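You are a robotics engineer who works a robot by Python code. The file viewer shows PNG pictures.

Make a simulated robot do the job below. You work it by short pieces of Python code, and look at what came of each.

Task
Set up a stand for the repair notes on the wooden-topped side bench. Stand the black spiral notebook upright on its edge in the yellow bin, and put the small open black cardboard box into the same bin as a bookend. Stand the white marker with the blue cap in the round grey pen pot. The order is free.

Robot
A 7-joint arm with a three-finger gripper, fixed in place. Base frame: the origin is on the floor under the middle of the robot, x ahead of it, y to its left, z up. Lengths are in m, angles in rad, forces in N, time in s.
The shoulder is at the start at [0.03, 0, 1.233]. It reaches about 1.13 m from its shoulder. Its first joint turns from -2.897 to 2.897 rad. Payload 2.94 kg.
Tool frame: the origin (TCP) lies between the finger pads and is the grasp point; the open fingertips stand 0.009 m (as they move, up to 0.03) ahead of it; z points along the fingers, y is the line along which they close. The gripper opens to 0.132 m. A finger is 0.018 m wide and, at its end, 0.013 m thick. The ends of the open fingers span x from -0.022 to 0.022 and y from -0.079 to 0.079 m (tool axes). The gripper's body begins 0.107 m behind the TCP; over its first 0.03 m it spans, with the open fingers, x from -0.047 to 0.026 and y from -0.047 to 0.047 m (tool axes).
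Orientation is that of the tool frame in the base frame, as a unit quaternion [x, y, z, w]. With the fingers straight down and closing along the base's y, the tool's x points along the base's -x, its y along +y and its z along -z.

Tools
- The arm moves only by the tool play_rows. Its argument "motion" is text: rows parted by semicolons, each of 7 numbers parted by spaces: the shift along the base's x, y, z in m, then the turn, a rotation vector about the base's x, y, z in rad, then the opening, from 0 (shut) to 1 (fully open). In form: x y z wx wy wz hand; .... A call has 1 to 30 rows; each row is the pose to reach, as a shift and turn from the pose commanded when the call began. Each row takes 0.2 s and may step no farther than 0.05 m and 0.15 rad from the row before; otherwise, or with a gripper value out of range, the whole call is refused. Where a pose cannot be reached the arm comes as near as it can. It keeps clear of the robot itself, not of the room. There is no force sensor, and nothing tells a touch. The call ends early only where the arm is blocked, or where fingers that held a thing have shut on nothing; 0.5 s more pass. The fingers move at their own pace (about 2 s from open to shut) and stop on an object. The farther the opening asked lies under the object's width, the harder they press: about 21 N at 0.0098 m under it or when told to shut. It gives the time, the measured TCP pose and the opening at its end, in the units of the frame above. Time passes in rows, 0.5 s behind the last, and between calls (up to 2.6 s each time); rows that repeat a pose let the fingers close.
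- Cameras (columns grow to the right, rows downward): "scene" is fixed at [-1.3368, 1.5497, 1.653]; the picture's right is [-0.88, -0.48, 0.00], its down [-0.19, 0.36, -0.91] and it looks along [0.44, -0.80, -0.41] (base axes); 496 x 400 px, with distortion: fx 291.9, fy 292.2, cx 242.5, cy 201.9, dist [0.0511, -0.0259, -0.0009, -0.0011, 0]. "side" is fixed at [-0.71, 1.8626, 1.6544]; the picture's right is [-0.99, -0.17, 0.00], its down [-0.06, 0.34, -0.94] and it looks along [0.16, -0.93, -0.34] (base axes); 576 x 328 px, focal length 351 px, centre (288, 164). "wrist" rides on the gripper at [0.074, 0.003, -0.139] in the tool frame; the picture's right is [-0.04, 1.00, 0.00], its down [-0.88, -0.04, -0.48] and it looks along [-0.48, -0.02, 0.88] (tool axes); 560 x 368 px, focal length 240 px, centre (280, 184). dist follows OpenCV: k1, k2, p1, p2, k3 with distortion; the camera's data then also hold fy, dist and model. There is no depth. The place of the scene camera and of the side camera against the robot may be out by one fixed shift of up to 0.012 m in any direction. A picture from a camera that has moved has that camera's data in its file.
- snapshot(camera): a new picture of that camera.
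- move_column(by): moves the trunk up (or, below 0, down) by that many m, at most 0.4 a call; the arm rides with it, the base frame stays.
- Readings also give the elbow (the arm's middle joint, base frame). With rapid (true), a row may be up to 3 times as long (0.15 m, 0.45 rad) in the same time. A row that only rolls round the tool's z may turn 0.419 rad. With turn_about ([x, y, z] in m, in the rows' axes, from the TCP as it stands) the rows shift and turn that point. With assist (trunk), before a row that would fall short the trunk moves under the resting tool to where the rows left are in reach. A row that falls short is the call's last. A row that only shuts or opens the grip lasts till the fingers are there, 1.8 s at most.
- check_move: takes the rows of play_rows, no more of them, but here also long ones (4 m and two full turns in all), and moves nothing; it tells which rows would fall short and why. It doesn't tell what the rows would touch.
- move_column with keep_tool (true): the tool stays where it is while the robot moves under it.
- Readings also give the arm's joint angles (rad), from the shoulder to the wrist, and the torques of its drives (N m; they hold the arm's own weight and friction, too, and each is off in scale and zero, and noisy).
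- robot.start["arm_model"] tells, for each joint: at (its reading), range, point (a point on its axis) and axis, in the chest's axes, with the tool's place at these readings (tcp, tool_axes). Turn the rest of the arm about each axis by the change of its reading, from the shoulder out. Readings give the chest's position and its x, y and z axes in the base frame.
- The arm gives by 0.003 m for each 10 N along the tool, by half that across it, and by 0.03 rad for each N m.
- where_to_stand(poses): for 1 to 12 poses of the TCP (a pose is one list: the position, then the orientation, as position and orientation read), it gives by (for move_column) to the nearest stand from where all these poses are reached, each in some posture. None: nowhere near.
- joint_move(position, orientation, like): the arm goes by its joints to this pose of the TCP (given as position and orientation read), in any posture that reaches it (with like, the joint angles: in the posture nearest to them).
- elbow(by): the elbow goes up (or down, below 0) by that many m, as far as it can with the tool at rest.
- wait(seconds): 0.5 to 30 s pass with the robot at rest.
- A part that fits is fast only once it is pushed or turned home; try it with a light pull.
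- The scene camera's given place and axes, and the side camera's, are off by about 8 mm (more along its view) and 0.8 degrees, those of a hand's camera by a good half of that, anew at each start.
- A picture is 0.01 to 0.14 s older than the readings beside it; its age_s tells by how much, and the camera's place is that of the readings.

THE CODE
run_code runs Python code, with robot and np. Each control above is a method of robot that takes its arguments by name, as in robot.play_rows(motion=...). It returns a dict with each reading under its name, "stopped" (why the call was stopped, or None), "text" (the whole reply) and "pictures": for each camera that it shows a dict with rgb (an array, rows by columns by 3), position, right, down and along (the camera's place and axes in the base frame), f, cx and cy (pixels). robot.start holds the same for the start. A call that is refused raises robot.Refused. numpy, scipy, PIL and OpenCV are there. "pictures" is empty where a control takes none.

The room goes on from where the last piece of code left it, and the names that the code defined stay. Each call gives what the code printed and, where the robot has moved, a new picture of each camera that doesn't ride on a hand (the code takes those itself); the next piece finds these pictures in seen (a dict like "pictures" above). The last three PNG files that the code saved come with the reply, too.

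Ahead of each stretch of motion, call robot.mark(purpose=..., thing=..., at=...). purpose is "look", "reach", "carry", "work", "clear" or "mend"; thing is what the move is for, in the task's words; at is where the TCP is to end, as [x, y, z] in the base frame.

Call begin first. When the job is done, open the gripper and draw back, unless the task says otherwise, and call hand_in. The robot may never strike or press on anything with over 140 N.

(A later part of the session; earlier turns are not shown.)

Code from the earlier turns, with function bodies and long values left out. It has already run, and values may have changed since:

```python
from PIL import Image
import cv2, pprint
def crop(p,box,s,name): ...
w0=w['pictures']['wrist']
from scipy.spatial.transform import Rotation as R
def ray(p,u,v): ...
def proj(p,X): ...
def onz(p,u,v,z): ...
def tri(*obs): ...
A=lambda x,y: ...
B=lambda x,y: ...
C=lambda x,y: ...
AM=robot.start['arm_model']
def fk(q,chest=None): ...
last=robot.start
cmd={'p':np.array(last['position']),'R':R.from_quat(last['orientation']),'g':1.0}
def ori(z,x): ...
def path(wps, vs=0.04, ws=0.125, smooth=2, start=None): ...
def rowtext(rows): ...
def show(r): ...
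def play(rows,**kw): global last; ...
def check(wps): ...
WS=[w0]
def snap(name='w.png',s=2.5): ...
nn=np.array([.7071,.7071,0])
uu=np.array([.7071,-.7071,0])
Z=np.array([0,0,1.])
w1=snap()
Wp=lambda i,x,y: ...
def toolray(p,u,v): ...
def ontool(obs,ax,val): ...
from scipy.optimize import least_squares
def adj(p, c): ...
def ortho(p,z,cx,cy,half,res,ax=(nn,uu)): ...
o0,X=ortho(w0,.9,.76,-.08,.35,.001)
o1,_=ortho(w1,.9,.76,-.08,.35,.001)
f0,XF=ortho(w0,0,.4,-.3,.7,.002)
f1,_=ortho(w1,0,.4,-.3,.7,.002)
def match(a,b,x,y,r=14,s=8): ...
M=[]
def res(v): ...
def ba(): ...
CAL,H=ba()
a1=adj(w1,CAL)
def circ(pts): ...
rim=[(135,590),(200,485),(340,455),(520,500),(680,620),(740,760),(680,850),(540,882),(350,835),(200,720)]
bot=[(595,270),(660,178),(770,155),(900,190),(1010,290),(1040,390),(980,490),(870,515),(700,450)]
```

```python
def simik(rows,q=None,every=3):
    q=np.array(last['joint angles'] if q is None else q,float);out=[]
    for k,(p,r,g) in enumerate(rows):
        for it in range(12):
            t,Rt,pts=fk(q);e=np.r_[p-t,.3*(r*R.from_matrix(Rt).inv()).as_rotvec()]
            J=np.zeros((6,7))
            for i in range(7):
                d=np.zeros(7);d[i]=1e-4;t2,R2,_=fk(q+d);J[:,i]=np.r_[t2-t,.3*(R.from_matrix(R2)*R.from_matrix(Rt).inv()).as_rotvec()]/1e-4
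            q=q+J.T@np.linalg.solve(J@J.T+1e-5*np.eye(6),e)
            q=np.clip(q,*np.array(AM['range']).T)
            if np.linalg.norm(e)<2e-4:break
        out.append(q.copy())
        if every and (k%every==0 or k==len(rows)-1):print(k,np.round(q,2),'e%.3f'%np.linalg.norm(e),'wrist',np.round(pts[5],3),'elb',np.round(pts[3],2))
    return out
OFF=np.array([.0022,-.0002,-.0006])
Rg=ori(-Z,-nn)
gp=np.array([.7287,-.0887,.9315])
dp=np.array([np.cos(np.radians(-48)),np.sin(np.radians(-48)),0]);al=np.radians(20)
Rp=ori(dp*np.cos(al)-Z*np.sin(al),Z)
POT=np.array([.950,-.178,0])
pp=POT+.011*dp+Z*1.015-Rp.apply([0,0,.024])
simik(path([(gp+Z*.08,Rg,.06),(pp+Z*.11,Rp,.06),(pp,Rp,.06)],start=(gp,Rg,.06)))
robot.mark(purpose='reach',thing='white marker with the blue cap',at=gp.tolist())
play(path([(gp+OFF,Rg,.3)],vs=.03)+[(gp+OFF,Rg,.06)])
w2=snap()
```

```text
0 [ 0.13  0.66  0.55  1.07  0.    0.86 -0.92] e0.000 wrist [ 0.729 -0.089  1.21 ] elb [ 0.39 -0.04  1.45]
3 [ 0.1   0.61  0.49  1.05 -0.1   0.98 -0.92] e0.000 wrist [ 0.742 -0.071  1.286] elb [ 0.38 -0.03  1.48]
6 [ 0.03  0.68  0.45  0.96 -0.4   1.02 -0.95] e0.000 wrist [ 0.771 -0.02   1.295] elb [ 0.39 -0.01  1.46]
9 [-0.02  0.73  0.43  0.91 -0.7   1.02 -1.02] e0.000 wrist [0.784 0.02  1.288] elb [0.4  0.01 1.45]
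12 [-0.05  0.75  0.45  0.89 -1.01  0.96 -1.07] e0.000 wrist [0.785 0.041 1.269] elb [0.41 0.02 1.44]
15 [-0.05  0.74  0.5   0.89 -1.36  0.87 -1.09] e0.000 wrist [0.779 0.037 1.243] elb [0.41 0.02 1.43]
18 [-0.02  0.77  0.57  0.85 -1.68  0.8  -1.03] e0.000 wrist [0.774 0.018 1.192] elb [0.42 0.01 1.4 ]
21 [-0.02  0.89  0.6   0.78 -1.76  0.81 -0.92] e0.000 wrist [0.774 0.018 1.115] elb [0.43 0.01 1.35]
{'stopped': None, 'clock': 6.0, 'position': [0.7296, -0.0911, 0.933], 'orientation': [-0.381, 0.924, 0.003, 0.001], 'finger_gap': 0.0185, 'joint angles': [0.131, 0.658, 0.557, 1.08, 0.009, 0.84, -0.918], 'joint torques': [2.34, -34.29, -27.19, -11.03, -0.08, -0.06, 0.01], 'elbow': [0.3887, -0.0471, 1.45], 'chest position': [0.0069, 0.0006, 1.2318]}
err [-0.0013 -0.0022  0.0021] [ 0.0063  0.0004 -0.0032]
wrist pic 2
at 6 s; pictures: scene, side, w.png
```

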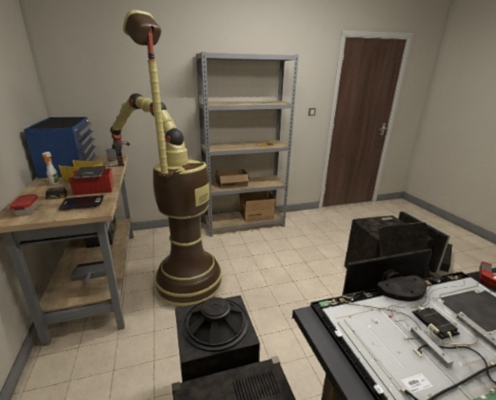

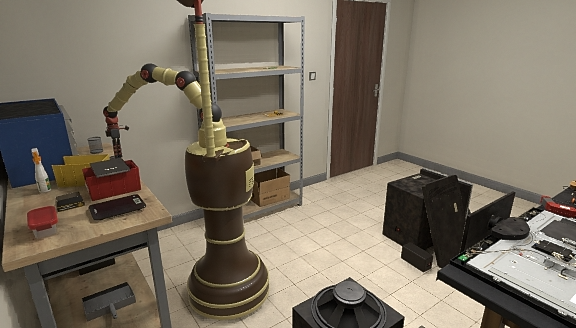

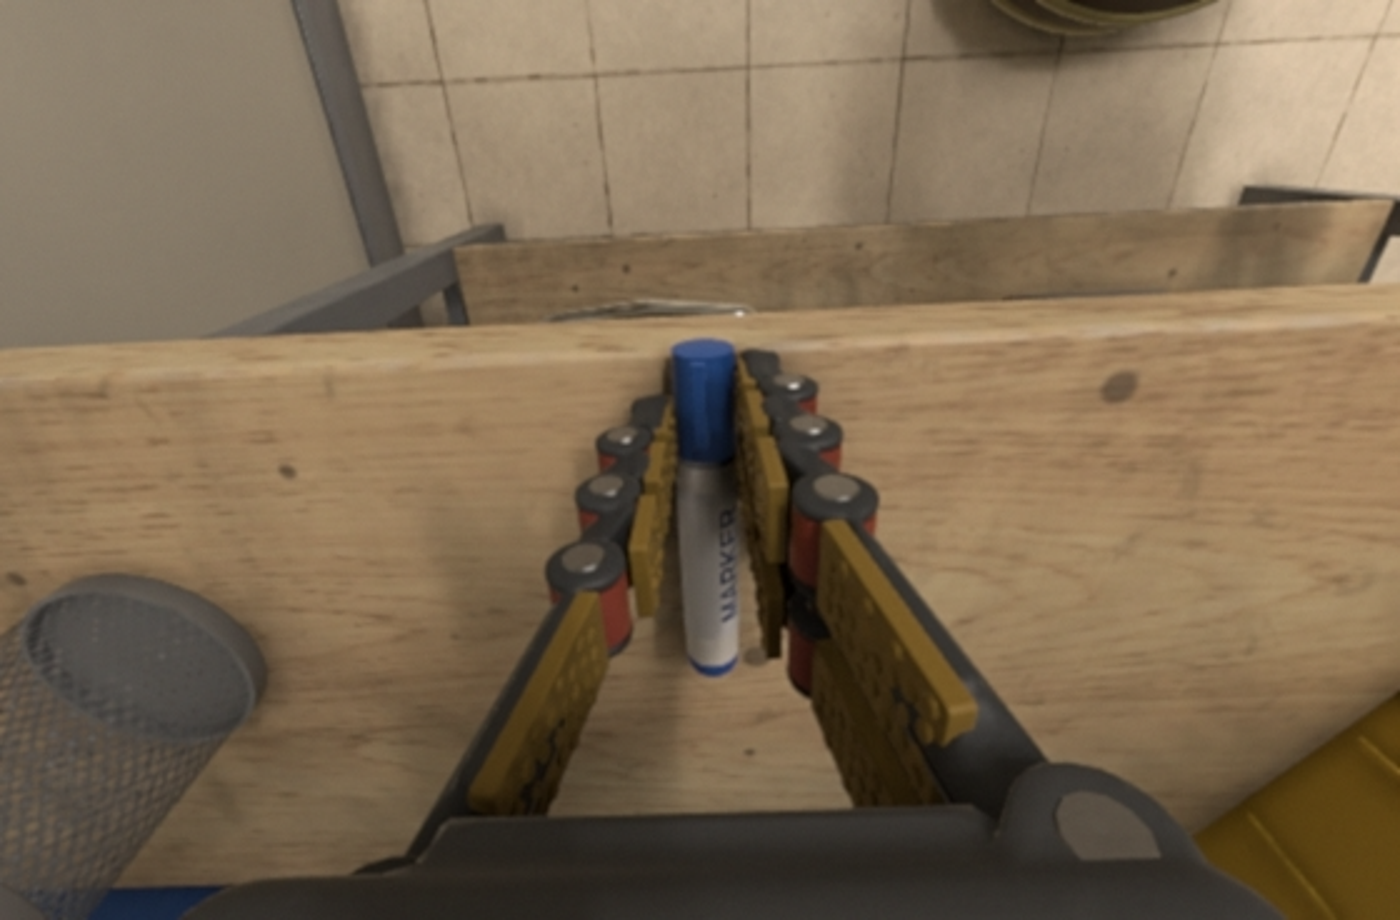

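```python
dp=np.array([np.cos(np.radians(-38)),np.sin(np.radians(-38)),0]);al=np.radians(20)
Rp=ori(dp*np.cos(al)-Z*np.sin(al),Z)
pp=POT+.011*dp+Z*1.015-Rp.apply([0,0,.024])
rows=path([(gp+OFF+Z*.04,Rg,.06),(gp+Z*.12+.02*uu,R.from_rotvec(.2*(Rp*Rg.inv()).as_rotvec())*Rg,.06),(pp+OFF+Z*.105,Rp,.06)])
for p,r,g in rows[::2]:print(p+r.apply([-.097,0,.024]))
robot.mark(purpose='carry',thing='white marker with the blue cap',at=pp.tolist())
play(rows)
w3=snap()
crop(robot.snapshot(camera='side')['pictures']['side'],(50,90,170,190),9,'a.png')
```

```text
[ 0.7995 -0.0203  0.918 ]
[ 0.797  -0.021   0.9663]
[ 0.7934 -0.0258  1.001 ]
[ 0.8066 -0.0365  1.0079]
[ 0.8251 -0.0521  1.0075]
[ 0.845  -0.072   1.0083]
[ 0.867  -0.0955  1.0108]
[ 0.8918 -0.1219  1.0156]
[ 0.9196 -0.1501  1.0233]
[ 0.9347 -0.1645  1.0282]
{'stopped': None, 'clock': 10.8, 'position': [0.9423, -0.1707, 1.1305], 'orientation': [0.775, -0.267, 0.542, 0.187], 'finger_gap': 0.0185, 'joint angles': [0.023, 0.592, 0.698, 0.927, -1.887, 0.632, -0.935], 'joint torques': [2.92, -36.55, -30.2, -13.05, -1.35, 1.23, 0.03], 'elbow': [0.3803, -0.0076, 1.4401], 'chest position': [0.0088, 0.0009, 1.231]}
err [-0.0008  0.0004  0.0029] [ 0.0003  0.001  -0.0006]
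wrist pic 3
at 11 s; pictures: scene, side, w.png, a.png
```

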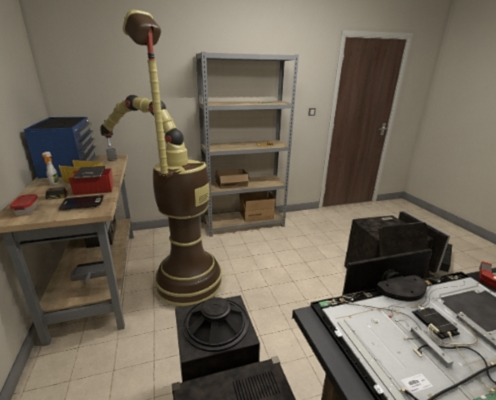

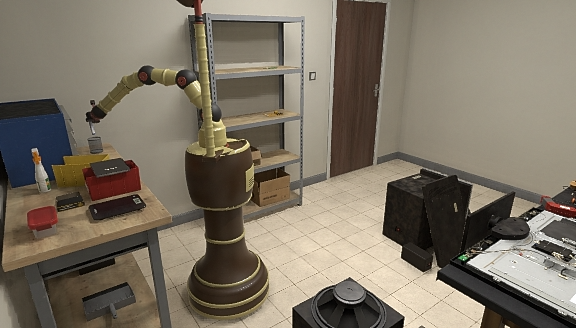

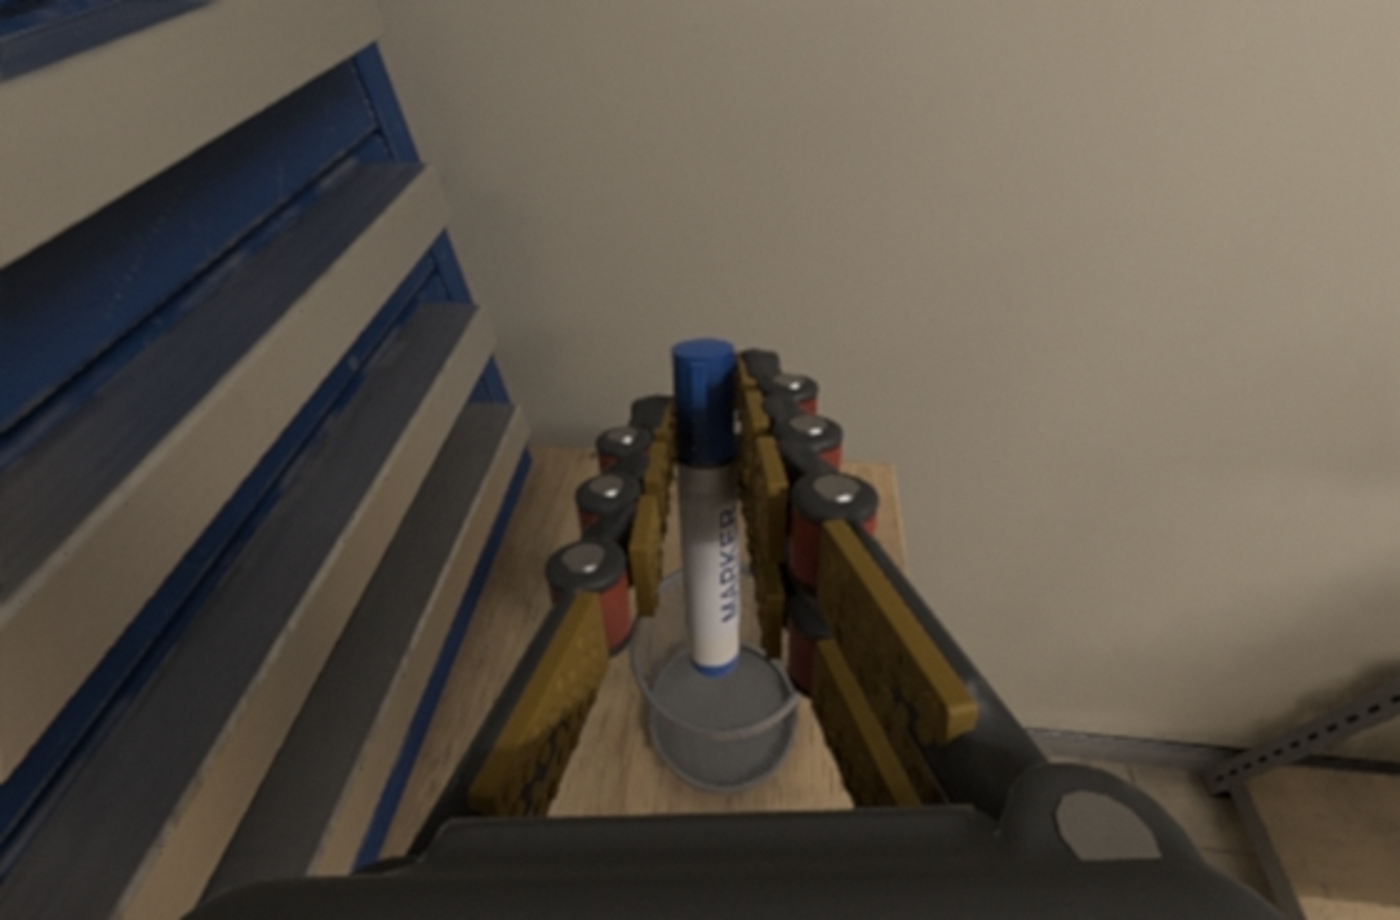

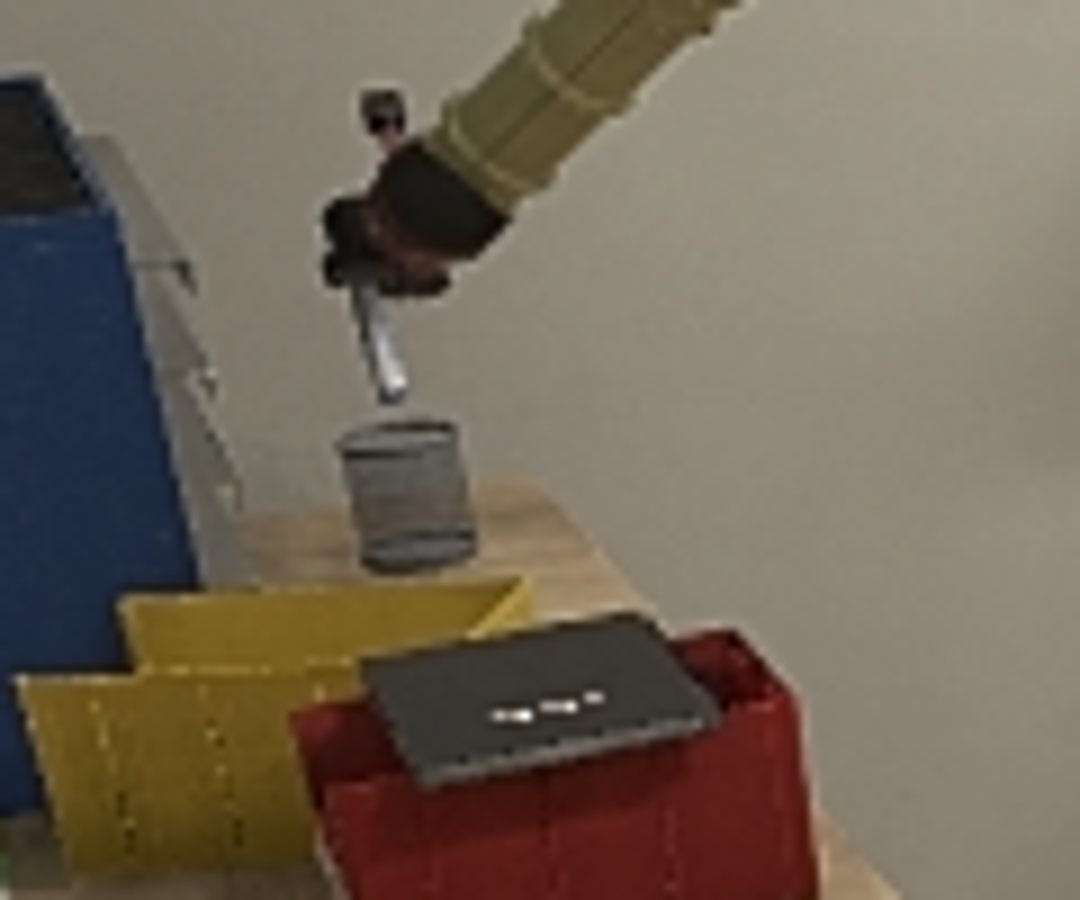

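```python
def Wa(i,x,y,s=2.5,o=(0,0)):return (adj(WS[i],CAL),o[0]+x/s-.5,o[1]+y/s-.5)
print(circ([onz(*Wa(3,x,y),H+.094) for x,y in [(633,650),(645,692),(680,725),(725,736),(770,722),(795,695),(670,578),(748,567)]]))
print(circ([onz(*Wa(3,x,y),H+.006) for x,y in [(650,720),(670,765),(724,789),(775,767),(798,715),(780,668),(750,649),(680,658)]]))
for nm,a,b in [('k1',(985,324),(1120,386)),('k4',(414,372),(288,471)),('k5',(206,451),(16,578)),('k6',(738,526),(756,657)),('k7',(732,609),(749,752))]:
    print(nm,tri(Wa(1,*a),Wa(2,*b)))
```

```text
(array([ 0.9486, -0.1821,  0.0399]), np.float64(0.0008661044766640202))
(array([ 0.9487, -0.1823,  0.0399]), np.float64(0.0010093856232520695))
k1 (array([0.6354, 0.0009, 0.8978]), array([0.0005, 0.0005]))
k4 (array([ 0.8362, -0.1762,  0.8986]), array([0.0004, 0.0004]))
k5 (array([ 0.9489, -0.2311,  0.896 ]), array([0.0003, 0.0003]))
k6 (array([ 0.7904, -0.0041,  0.902 ]), array([0.0004, 0.0004]))
k7 (array([0.8359, 0.0371, 0.8989]), array([0.0004, 0.0004]))
at 11 s; pictures: none, as the robot has not moved
```

```python
POT=np.array([.949,-.181,0]);OFF2=np.array([.0008,-.0004,-.0025])
pp=POT+.011*dp+Z*1.014-Rp.apply([0,0,.024])
play(path([(pp+OFF2+.008*dp+Z*.06,Rp,.06),(pp+OFF2,Rp,.06)],vs=.028))
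back=pp-.06*dp+Z*.08
robot.mark(purpose='clear',thing='white marker with the blue cap',at=back.tolist())
play([(pp+OFF2,Rp,.27)]+path([(pp+OFF2+Z*.03-.012*dp,Rp,.27),(back,Rp,.27)],vs=.03,start=(pp+OFF2,Rp,.27)))
w4=snap()
crop(robot.snapshot(camera='side')['pictures']['side'],(50,90,170,190),9,'a.png')
```

```text
{'stopped': None, 'clock': 12.3, 'position': [0.9401, -0.1744, 1.0243], 'orientation': [0.774, -0.266, 0.543, 0.188], 'finger_gap': 0.0151, 'joint angles': [0.028, 0.73, 0.773, 0.822, -2.025, 0.672, -0.766], 'joint torques': [2.16, -34.62, -26.83, -11.33, -0.82, 0.88, -0.01], 'elbow': [0.4074, -0.0088, 1.3717], 'chest position': [0.0083, 0.0011, 1.2311]}
err [-0.0006 -0.0001  0.0046] [-0.0033 -0.0007 -0.0003]
{'stopped': None, 'clock': 14.8, 'position': [0.8912, -0.1385, 1.1038], 'orientation': [0.775, -0.267, 0.541, 0.188], 'finger_gap': 0.0353, 'joint angles': [-0.024, 0.468, 0.827, 1.03, -1.965, 0.703, -0.796], 'joint torques': [2.08, -32.69, -29.35, -12.97, -1.22, 1.54, -0.02], 'elbow': [0.3576, 0.0087, 1.4551], 'chest position': [0.0075, 0.0006, 1.2318]}
err [-0.0014 -0.0016  0.0016] [-0.0007  0.0031 -0.0021]
wrist pic 4
at 15 s; pictures: scene, side, w.png, a.png
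```

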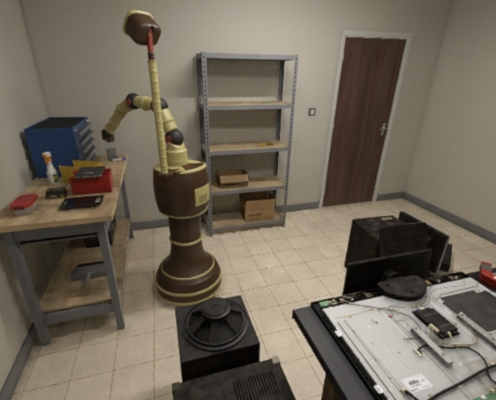

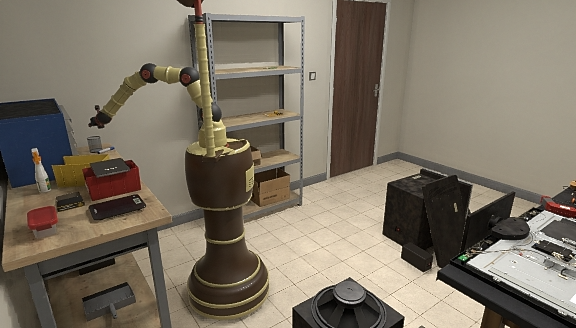

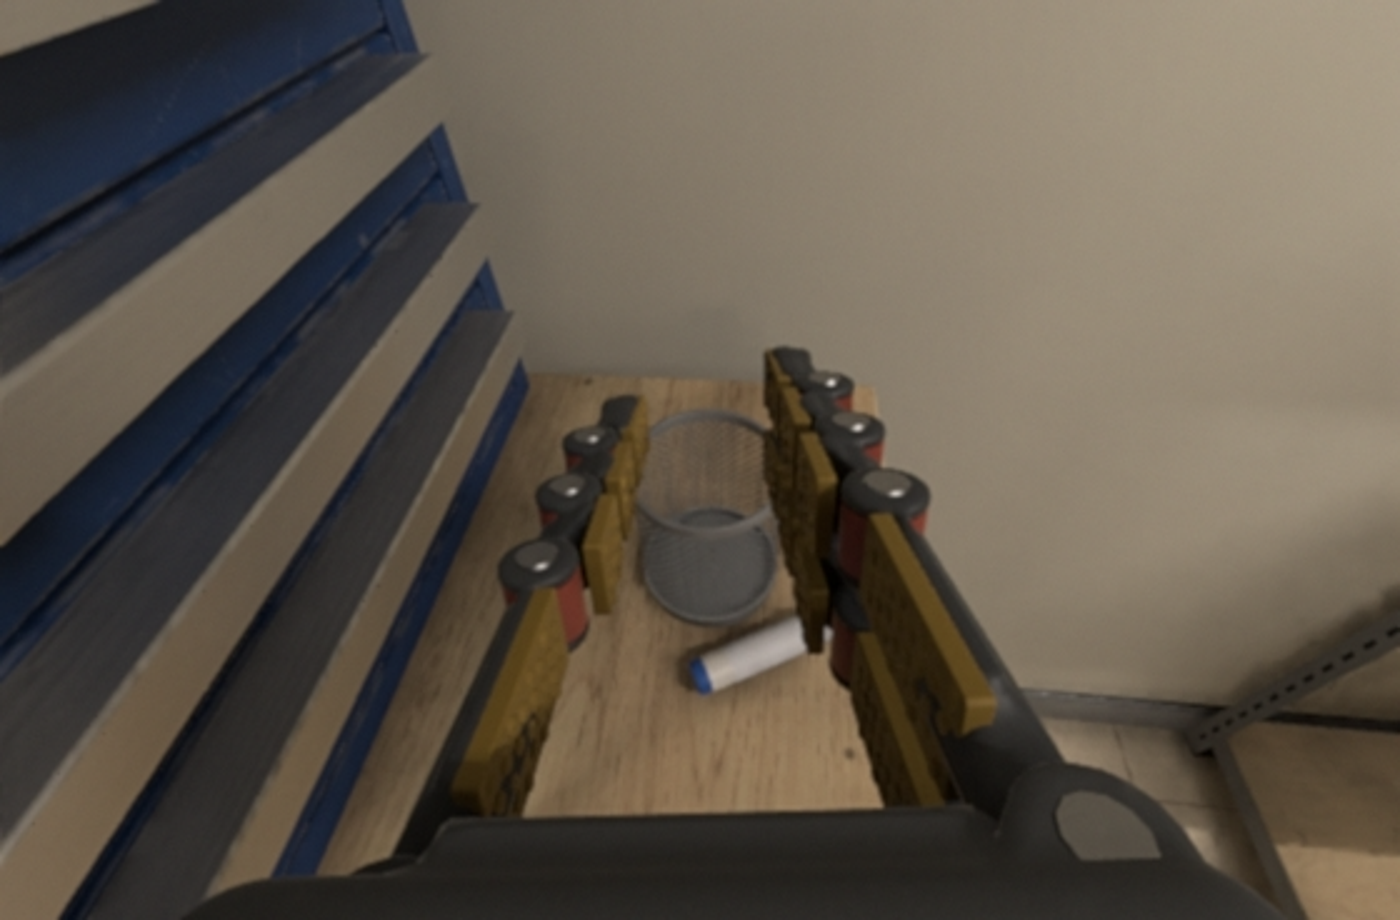

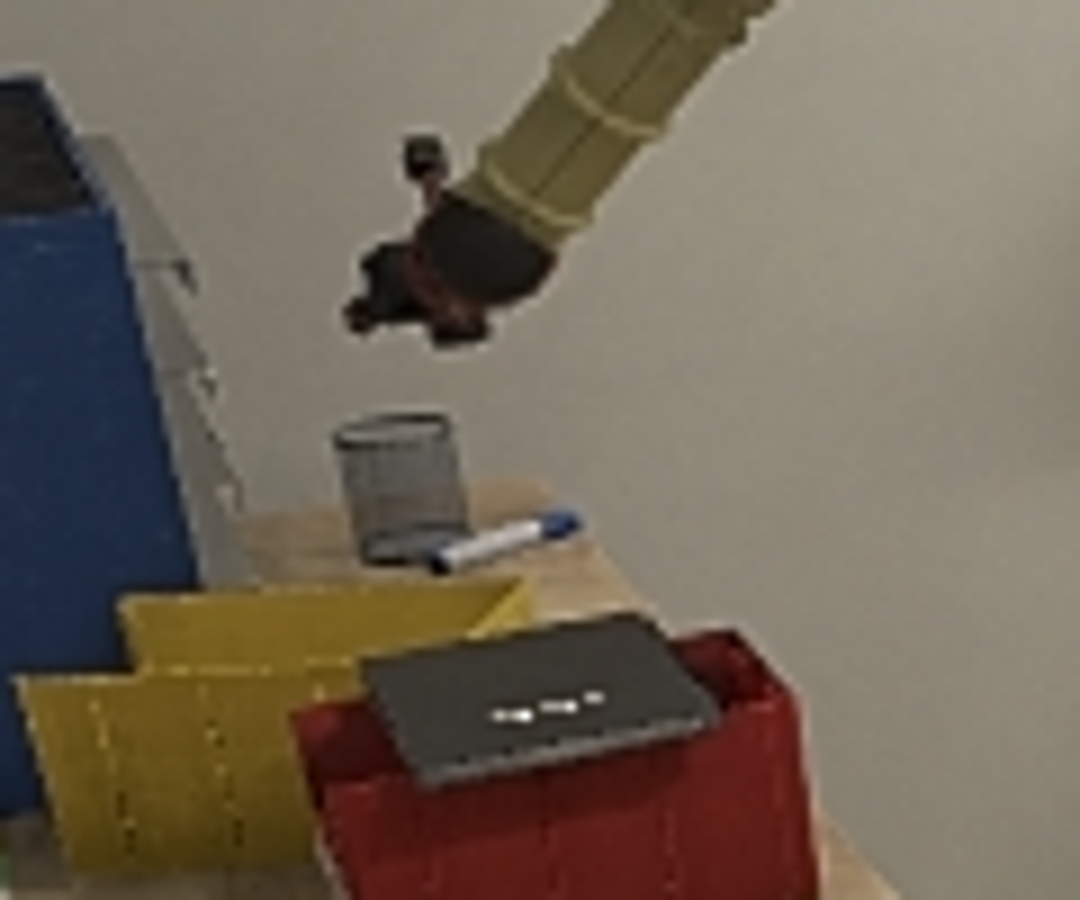

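```python
print('pot bot',circ([onz(*Wa(4,x,y),H+.006) for x,y in [(642,565),(660,603),(710,623),(757,605),(776,565),(755,525),(710,510),(665,528)]]))
for dz in(.09,.094,.1):print('rim',dz,circ([onz(*Wa(4,x,y),H+dz) for x,y in [(652,432),(680,417),(708,413),(740,418),(765,431),(640,508),(670,526),(708,532),(745,526),(772,510)]]))
t2=onz(*Wa(2,713,662),H+.009);tt=w2['tR'].inv().apply(t2-w2['tp']);print('tail',t2,tt,'at w3',w3['tp']+w3['tR'].apply(tt))
c2=onz(*Wa(2,703,350),H+.009);print('cap',w2['tR'].inv().apply(c2-w2['tp']))
print('marker now',onz(*Wa(4,697,678),H+.009),onz(*Wa(4,802,634),H+.009))
for i,p in ((3,(725,736)),):print(tri(Wa(3,713,662),(seen['side'],50+393/9-.5,90+398/9-.5)),tri((adj(w3,CAL),*proj(adj(w3,CAL),[.9486,-.1821,.993])),(seen['side'],50+397/9-.5,90+437/9-.5)))
crop(w3,(230,200,350,330),9,'a.png');crop(w4,(230,150,350,290),8,'b.png');crop(w2,(0,210,130,368),7,'c.png')
```

```text
pot bot (array([ 0.9648, -0.1953,  0.0401]), np.float64(0.0014079756279930591))
rim 0.09 (array([ 0.9669, -0.1986,  0.0406]), np.float64(0.0008495497458835405))
rim 0.094 (array([ 0.9641, -0.1965,  0.0399]), np.float64(0.0008349138059804279))
rim 0.1 (array([ 0.96  , -0.1933,  0.0388]), np.float64(0.0008129598957739223))
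tail [ 0.7993 -0.0195  0.908 ] [-0.0998  0.0015  0.0254] at w3 [ 0.9331 -0.1655  1.028 ]
cap [0.0222 0.0028 0.0249]
marker now [ 0.9128 -0.1439  0.908 ] [ 0.8948 -0.2039  0.908 ]
(array([ 0.9331, -0.1549,  1.0436]), array([0.0089, 0.0089])) (array([ 0.9504, -0.1725,  1.0082]), array([0.009, 0.009]))
at 15 s; pictures: a.png, b.png, c.png
```

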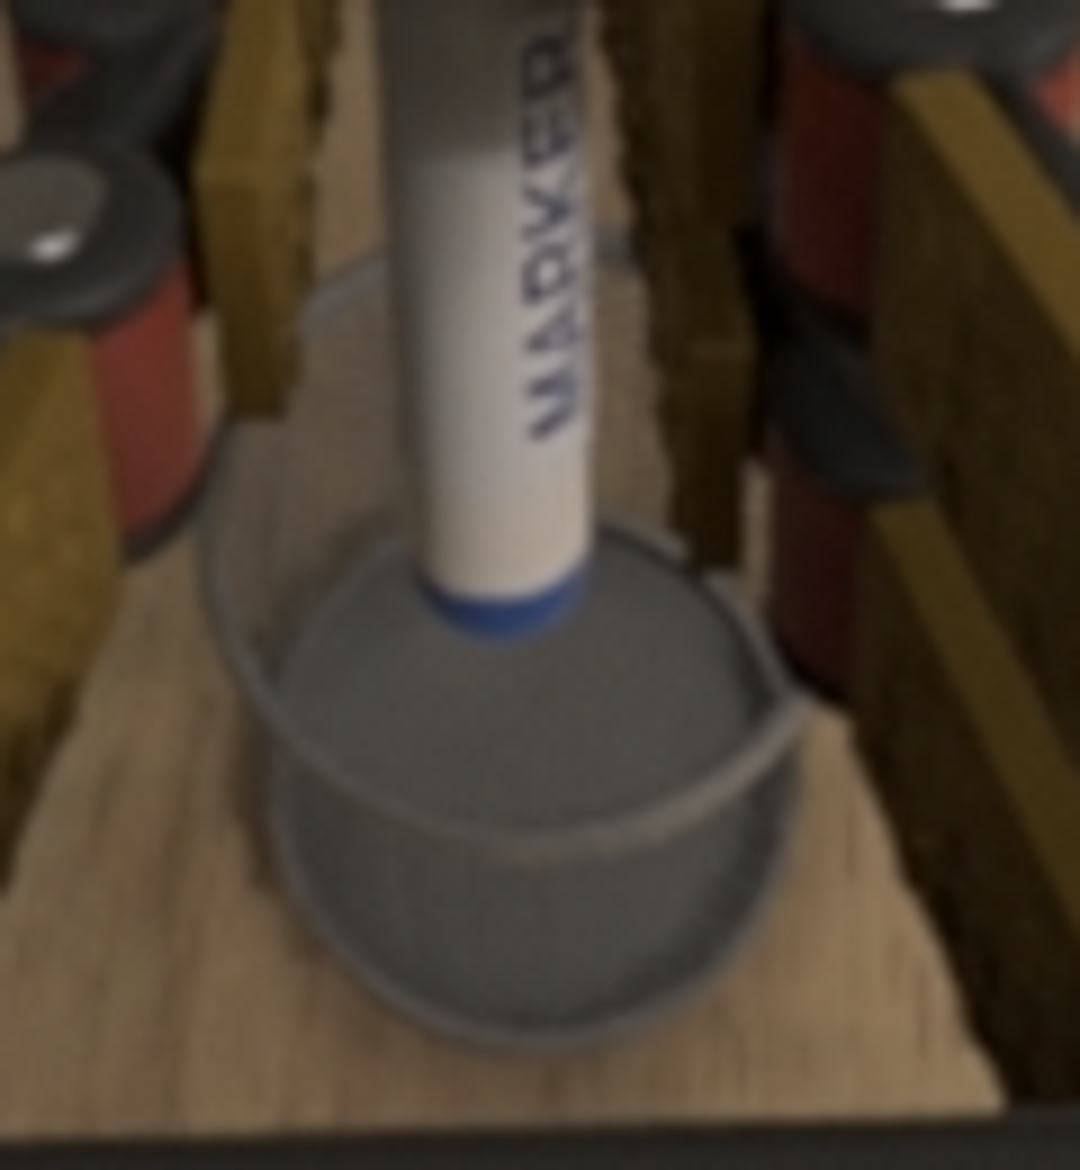

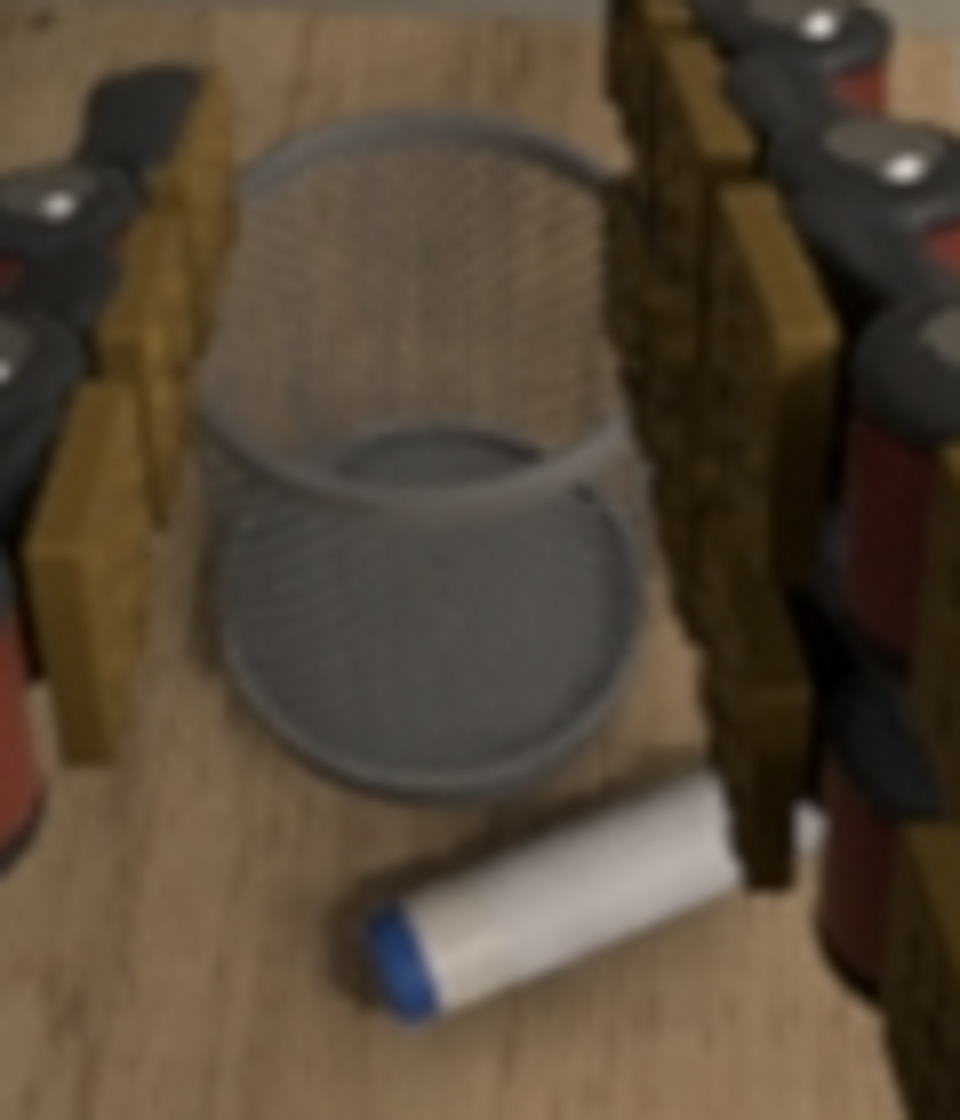

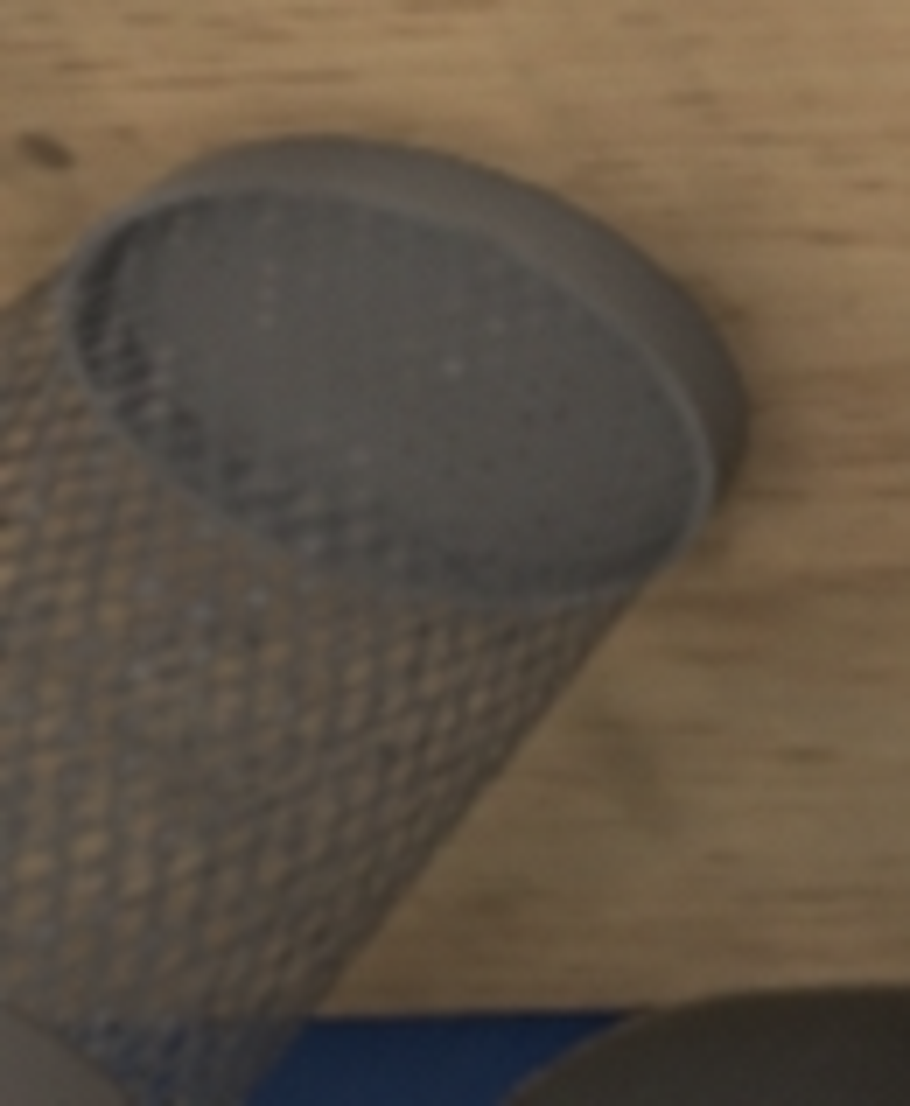

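```python
tail=np.array([.9128,-.1439,0]);mc=np.array([-.287,-.958,0])
Rg=ori(-Z,mc);gp=tail+.096*mc+Z*.931
rows=path([(gp+Z*.085,Rg,.3)])
simik(rows,every=4)
robot.mark(purpose='mend',thing='white marker with the blue cap',at=gp.tolist())
play(rows)
w5=snap()
```

```text
0 [-0.02  0.5   0.8   1.01 -1.92  0.7  -0.82] e0.000 wrist [0.698 0.018 1.197] elb [0.37 0.01 1.45]
4 [ 0.01  0.67  0.52  1.01 -1.24  0.67 -1.17] e0.000 wrist [ 0.754 -0.006  1.244] elb [ 0.4  -0.    1.45]
8 [ 0.1   0.9   0.26  0.85 -0.58  0.87 -1.51] e0.000 wrist [ 0.817 -0.074  1.282] elb [ 0.43 -0.04  1.42]
12 [ 0.21  1.28 -0.01  0.46 -0.15  1.3  -1.6 ] e0.000 wrist [ 0.868 -0.177  1.292] elb [ 0.46 -0.09  1.32]
15 [ 0.27  1.71 -0.29  0.03  0.    1.69 -1.55] e0.026 wrist [ 0.861 -0.229  1.282] elb [ 0.46 -0.12  1.3 ]
{'stopped': None, 'clock': 18.6, 'position': [0.8892, -0.2297, 1.0261], 'orientation': [-0.634, 0.771, -0.053, -0.019], 'finger_gap': 0.0385, 'joint angles': [0.234, 1.395, -0.089, 0.344, -0.094, 1.422, -1.6], 'joint torques': [3.2, -44.51, -28.6, -12.18, -0.46, -0.58, -0.07], 'elbow': [0.4638, -0.1071, 1.2916], 'chest position': [0.0092, -0.0017, 1.2323]}
err [0.004  0.0062 0.0101] [-0.1078 -0.0328  0.0966]
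wrist pic 5
at 19 s; pictures: scene, side, w.png
```

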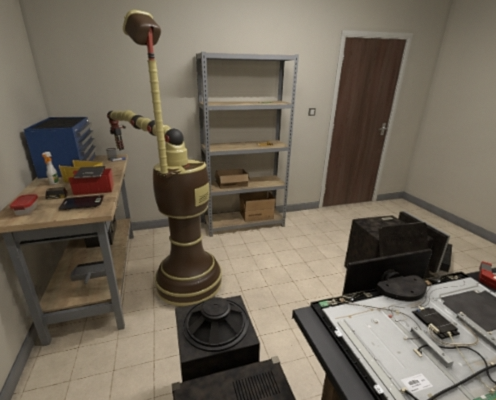

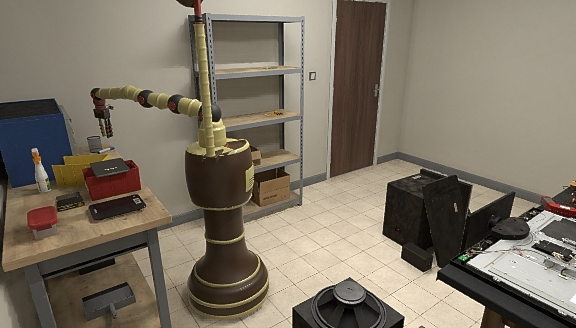

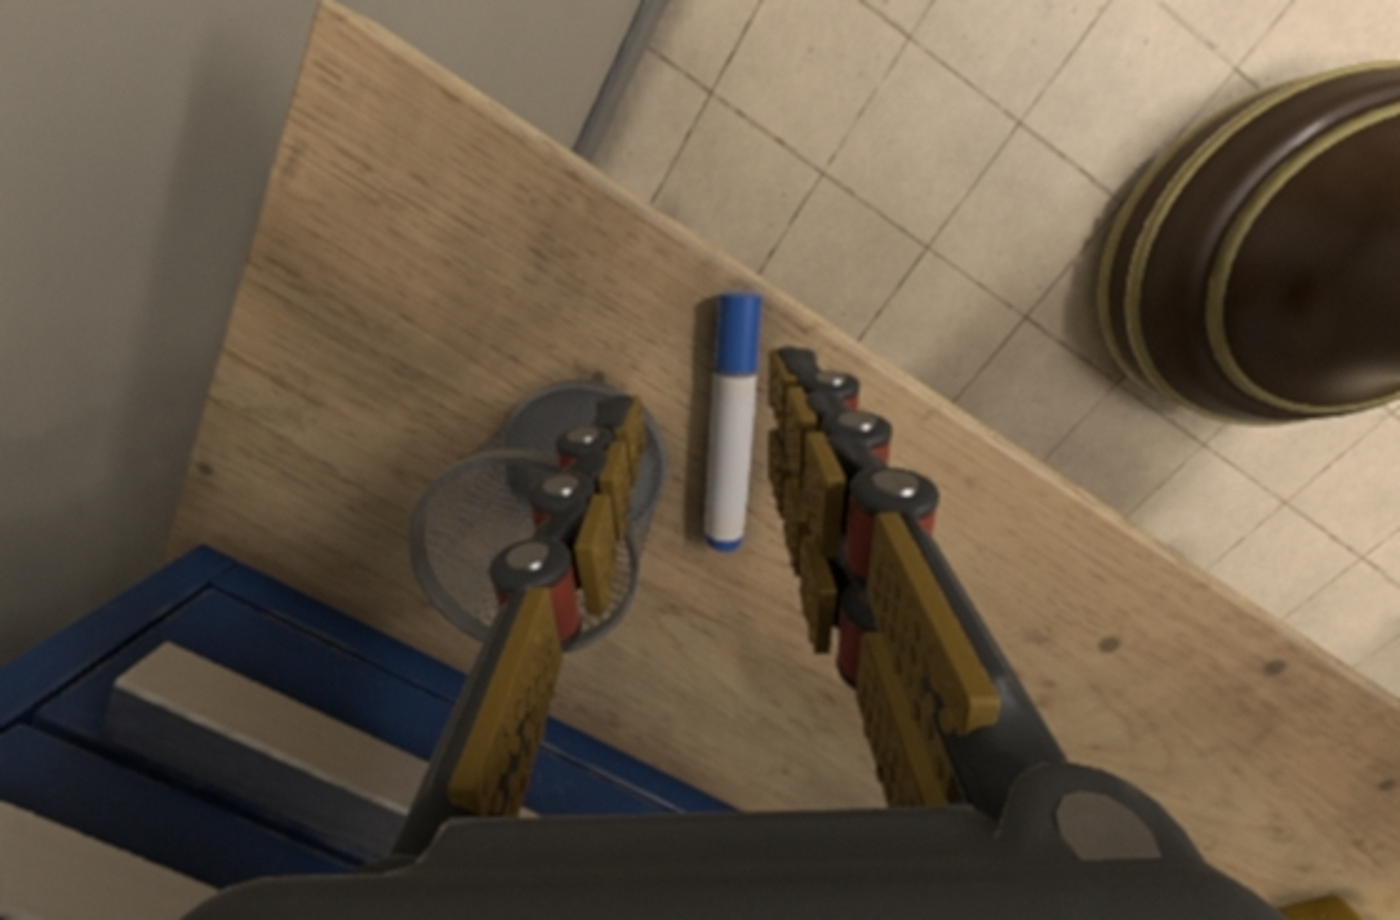

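```python
print(last['text'])
for p,r,g in rows[-4:]:print(p,r.as_quat(),np.array(last['position'])-p,(R.from_quat(last['orientation'])*r.inv()).as_rotvec())
cap=onz(*Wa(5,741,296),H+.009);tail=onz(*Wa(5,725,541),H+.009);print(cap,tail,np.linalg.norm(cap-tail))
print('rim',circ([onz(*Wa(5,x,y),H+.094) for x,y in [(413,540),(435,482),(500,454),(550,461),(636,570),(620,620),(580,647),(480,640),(435,602)]]))
print(np.linalg.norm(fk(last['joint angles'])[2][5]-fk(last['joint angles'])[2][1]))
mc=(cap-tail)/np.linalg.norm(cap-tail);side=np.cross(Z,mc);print(mc,side)
G=cap-.027*mc
for a in (4,6,8,10,12):
    Rg=ori(-Z*np.cos(np.radians(a))+side*np.sin(np.radians(a)),mc);gp=G-Rg.apply([0,0,.023])
    print(a,gp,robot.where_to_stand(poses=[[*gp,*Rg.as_quat()],[*(gp+Z*.05),*Rg.as_quat()]])['text'])
    check([(gp+Z*.05,Rg,.25),(gp,Rg,.25)])
```

```text
clock: 18.6
position: [0.8892, -0.2297, 1.0261]
orientation: [-0.634, 0.771, -0.053, -0.019]
finger_gap: 0.0385
joint angles: [0.234, 1.395, -0.089, 0.344, -0.094, 1.422, -1.6]
joint torques: [3.2, -44.51, -28.6, -12.18, -0.46, -0.58, -0.07]
elbow: [0.4638, -0.1071, 1.2916]
out of reach, approached as far as the arm can: row 14 (row 14: the arm is stretched; short by 0.003 m and 0.035 rad)
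joints allow a turn about the tool's z of: [4.538, -1.396]
trunk travel left (down, up): [-0.297, 0.243]
chest position: [0.0092, -0.0017, 1.2323]
chest axes: [[1.0, 0.0, -0.0077], [0.0, 1.0, 0.0007], [0.0077, -0.0007, 1.0]]
[ 0.8863 -0.222   1.0281] [-0.6514  0.7534 -0.0854 -0.0294] [ 0.0029 -0.0077 -0.002 ] [ 0.0643  0.0225 -0.0494]
[ 0.8858 -0.229   1.022 ] [-0.6249  0.7794 -0.0421 -0.0145] [ 0.0034 -0.0007  0.0041] [-0.023  -0.0056  0.0246]
[ 0.8854 -0.2339  1.0177] [-0.6051  0.7961 -0.0118 -0.0041] [0.0038 0.0042 0.0084] [-0.0841 -0.0252  0.0764]
[ 0.8852 -0.2359  1.016 ] [ 0.5971 -0.8022 -0.      0.    ] [0.004  0.0062 0.0101] [-0.1078 -0.0328  0.0966]
[ 0.8717 -0.2544  0.908 ] [ 0.9042 -0.1384  0.908 ] 0.12045285340473728
rim (array([ 0.9635, -0.1923,  0.0409]), np.float64(0.0008163742217205672))
0.8641612566047886
[-0.2696 -0.963   0.    ] [ 0.963  -0.2696  0.    ]
4 [ 0.8774 -0.2279  0.931 ] by: None
every row is in reach
6 [ 0.8767 -0.2277  0.9309] by: None
every row is in reach
8 [ 0.8759 -0.2275  0.9308] by: None
every row is in reach
10 [ 0.8751 -0.2273  0.9307] by: None
every row is in reach
12 [ 0.8744 -0.2271  0.9305] by: 0.0
every row is in reach
at 19 s; pictures: scene, side
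```

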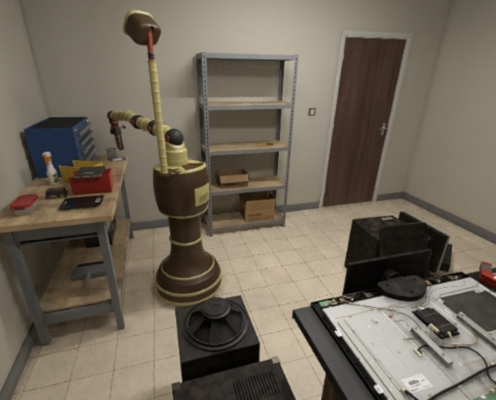

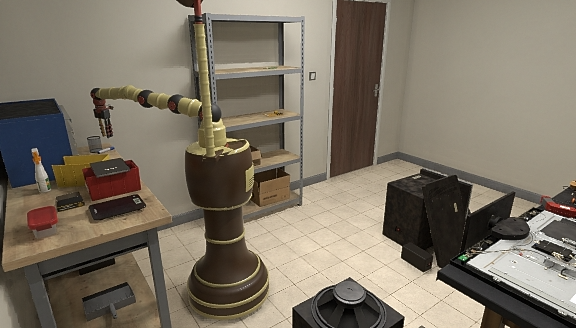

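```python
def play(rows,**kw):
    global last
    for i in range(0,len(rows),30):
        ch=rows[i:i+30];r=robot.play_rows(motion=rowtext(ch),**kw);last=r;show(r)
        extra=[l for l in r['text'].split('\n') if l.split(':')[0] not in ('clock','position','orientation','finger_gap','joint angles','joint torques','elbow','trunk travel left (down, up)','chest position','chest axes')]
        if extra:print(extra)
        if r['stopped'] or 'out of reach' in r['text']:
            cmd.update(p=np.array(r['position']),R=R.from_quat(r['orientation']));raise RuntimeError('ended early')
        cmd.update(p=ch[-1][0],R=ch[-1][1],g=ch[-1][2])
    print('err',np.array(r['position'])-cmd['p'],(R.from_quat(r['orientation'])*cmd['R'].inv()).as_rotvec())
    return r
def sync(): cmd.update(p=np.array(last['position']),R=R.from_quat(last['orientation']))
sync()
a=7;Rg=ori(-Z*np.cos(np.radians(a))+side*np.sin(np.radians(a)),mc);gp=G-Rg.apply([0,0,.0235])
robot.mark(purpose='mend',thing='white marker with the blue cap',at=gp.tolist())
play(path([(gp+Z*.027,Rg,.26)],vs=.025))
w6=snap()
cap=None
```

```text
{'stopped': None, 'clock': 20.0, 'position': [0.8703, -0.2277, 0.9556], 'orientation': [-0.603, 0.796, -0.049, 0.036], 'finger_gap': 0.0343, 'joint angles': [0.264, 1.161, 0.141, 0.658, -0.003, 1.052, -1.56], 'joint torques': [2.12, -42.52, -30.38, -13.57, -0.2, -0.33, 0.08], 'elbow': [0.4472, -0.109, 1.3486], 'chest position': [0.0096, -0.0016, 1.2375]}
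["joints allow a turn about the tool's z of: [4.538, -1.396]"]
err [-0.0059 -0.0001 -0.0028] [-0.0016  0.001  -0.0013]
wrist pic 6
at 20 s; pictures: scene, side, w.png
```

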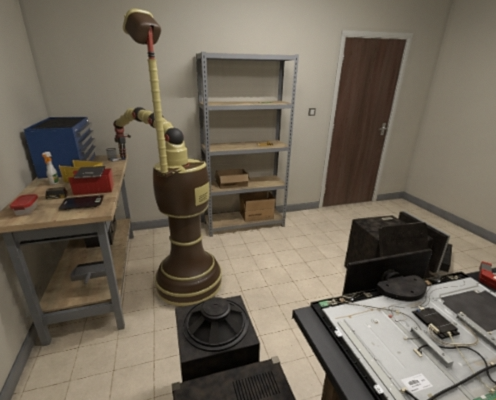

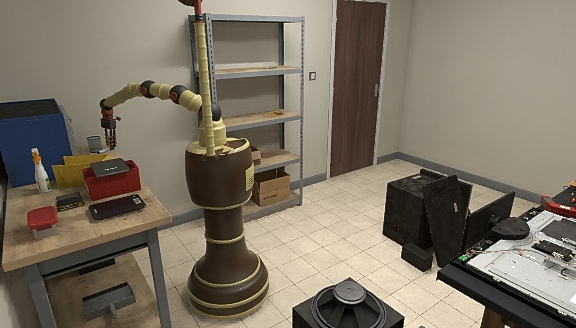

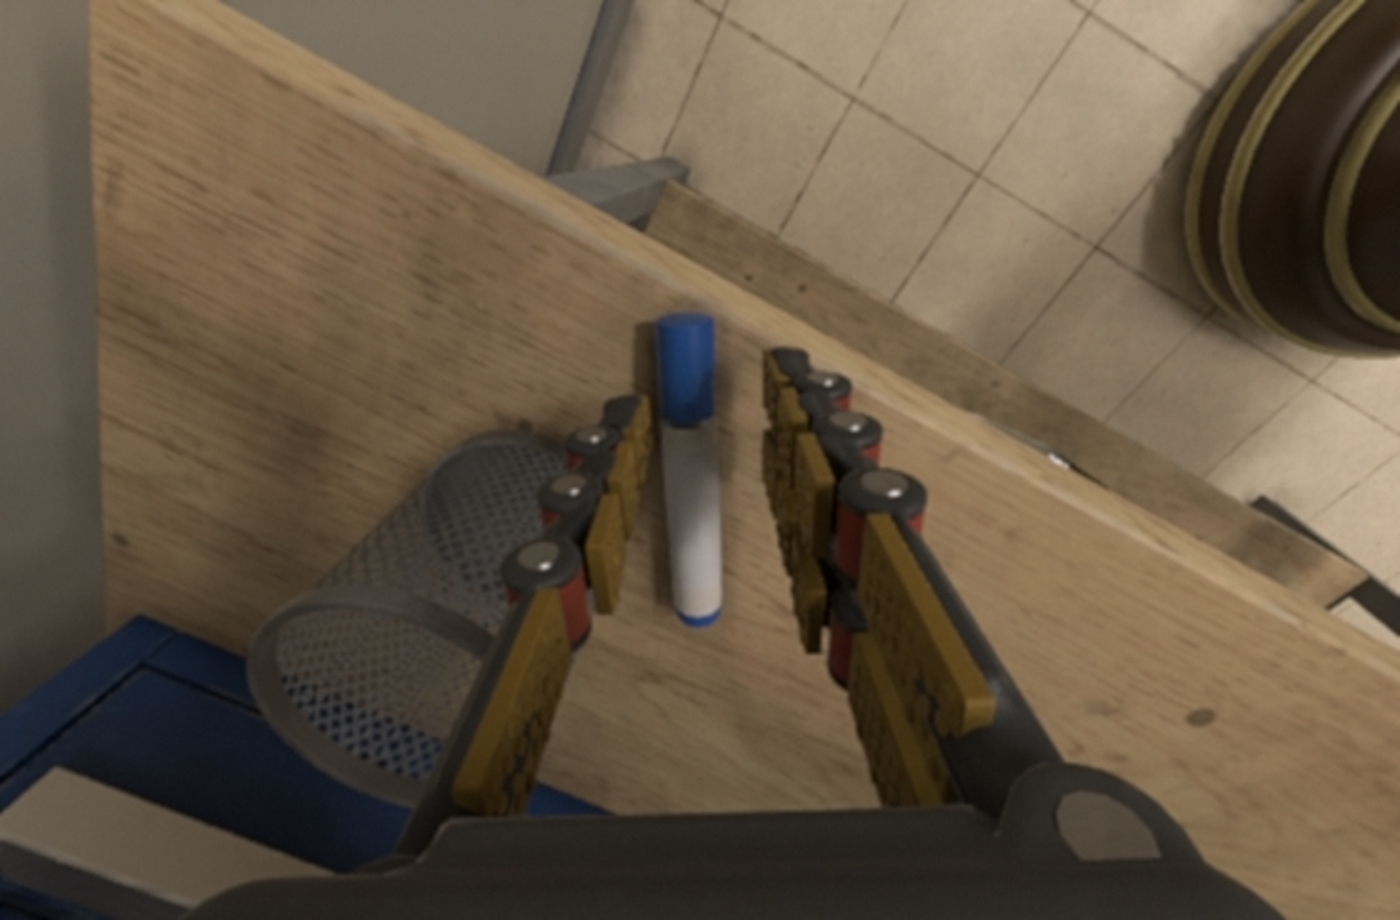

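```python
sync()
cap=onz(*Wa(6,685,321),H+.009);tail=onz(*Wa(6,699,613),H+.009);print(cap,tail)
G=cap-.026*mc;gp=G-Rg.apply([0,.0015,.0235]);print(G,gp)
assert np.linalg.norm(gp-cmd['p'])<.035
play(path([(gp+Z*.012,Rg,.26),(gp,Rg,.25)],vs=.012,smooth=1.5)+[(gp,Rg,.04)])
w7=snap()
```

```text
[ 0.872  -0.2531  0.908 ] [ 0.9058 -0.1362  0.908 ]
[ 0.8791 -0.2281  0.908 ] [ 0.8777 -0.2277  0.9316]
{'stopped': None, 'clock': 22.7, 'position': [0.879, -0.2251, 0.933], 'orientation': [-0.602, 0.796, -0.049, 0.04], 'finger_gap': 0.0188, 'joint angles': [0.262, 1.215, 0.129, 0.616, 0.003, 1.047, -1.56], 'joint torques': [2.46, -42.51, -30.17, -13.39, 0.0, -0.31, -0.02], 'elbow': [0.454, -0.1123, 1.3238], 'chest position': [0.0096, -0.0015, 1.2375]}
["joints allow a turn about the tool's z of: [4.538, -1.396]"]
err [0.0013 0.0026 0.0014] [ 0.0033 -0.0054 -0.0025]
wrist pic 7
at 23 s; pictures: scene, side, w.png
```

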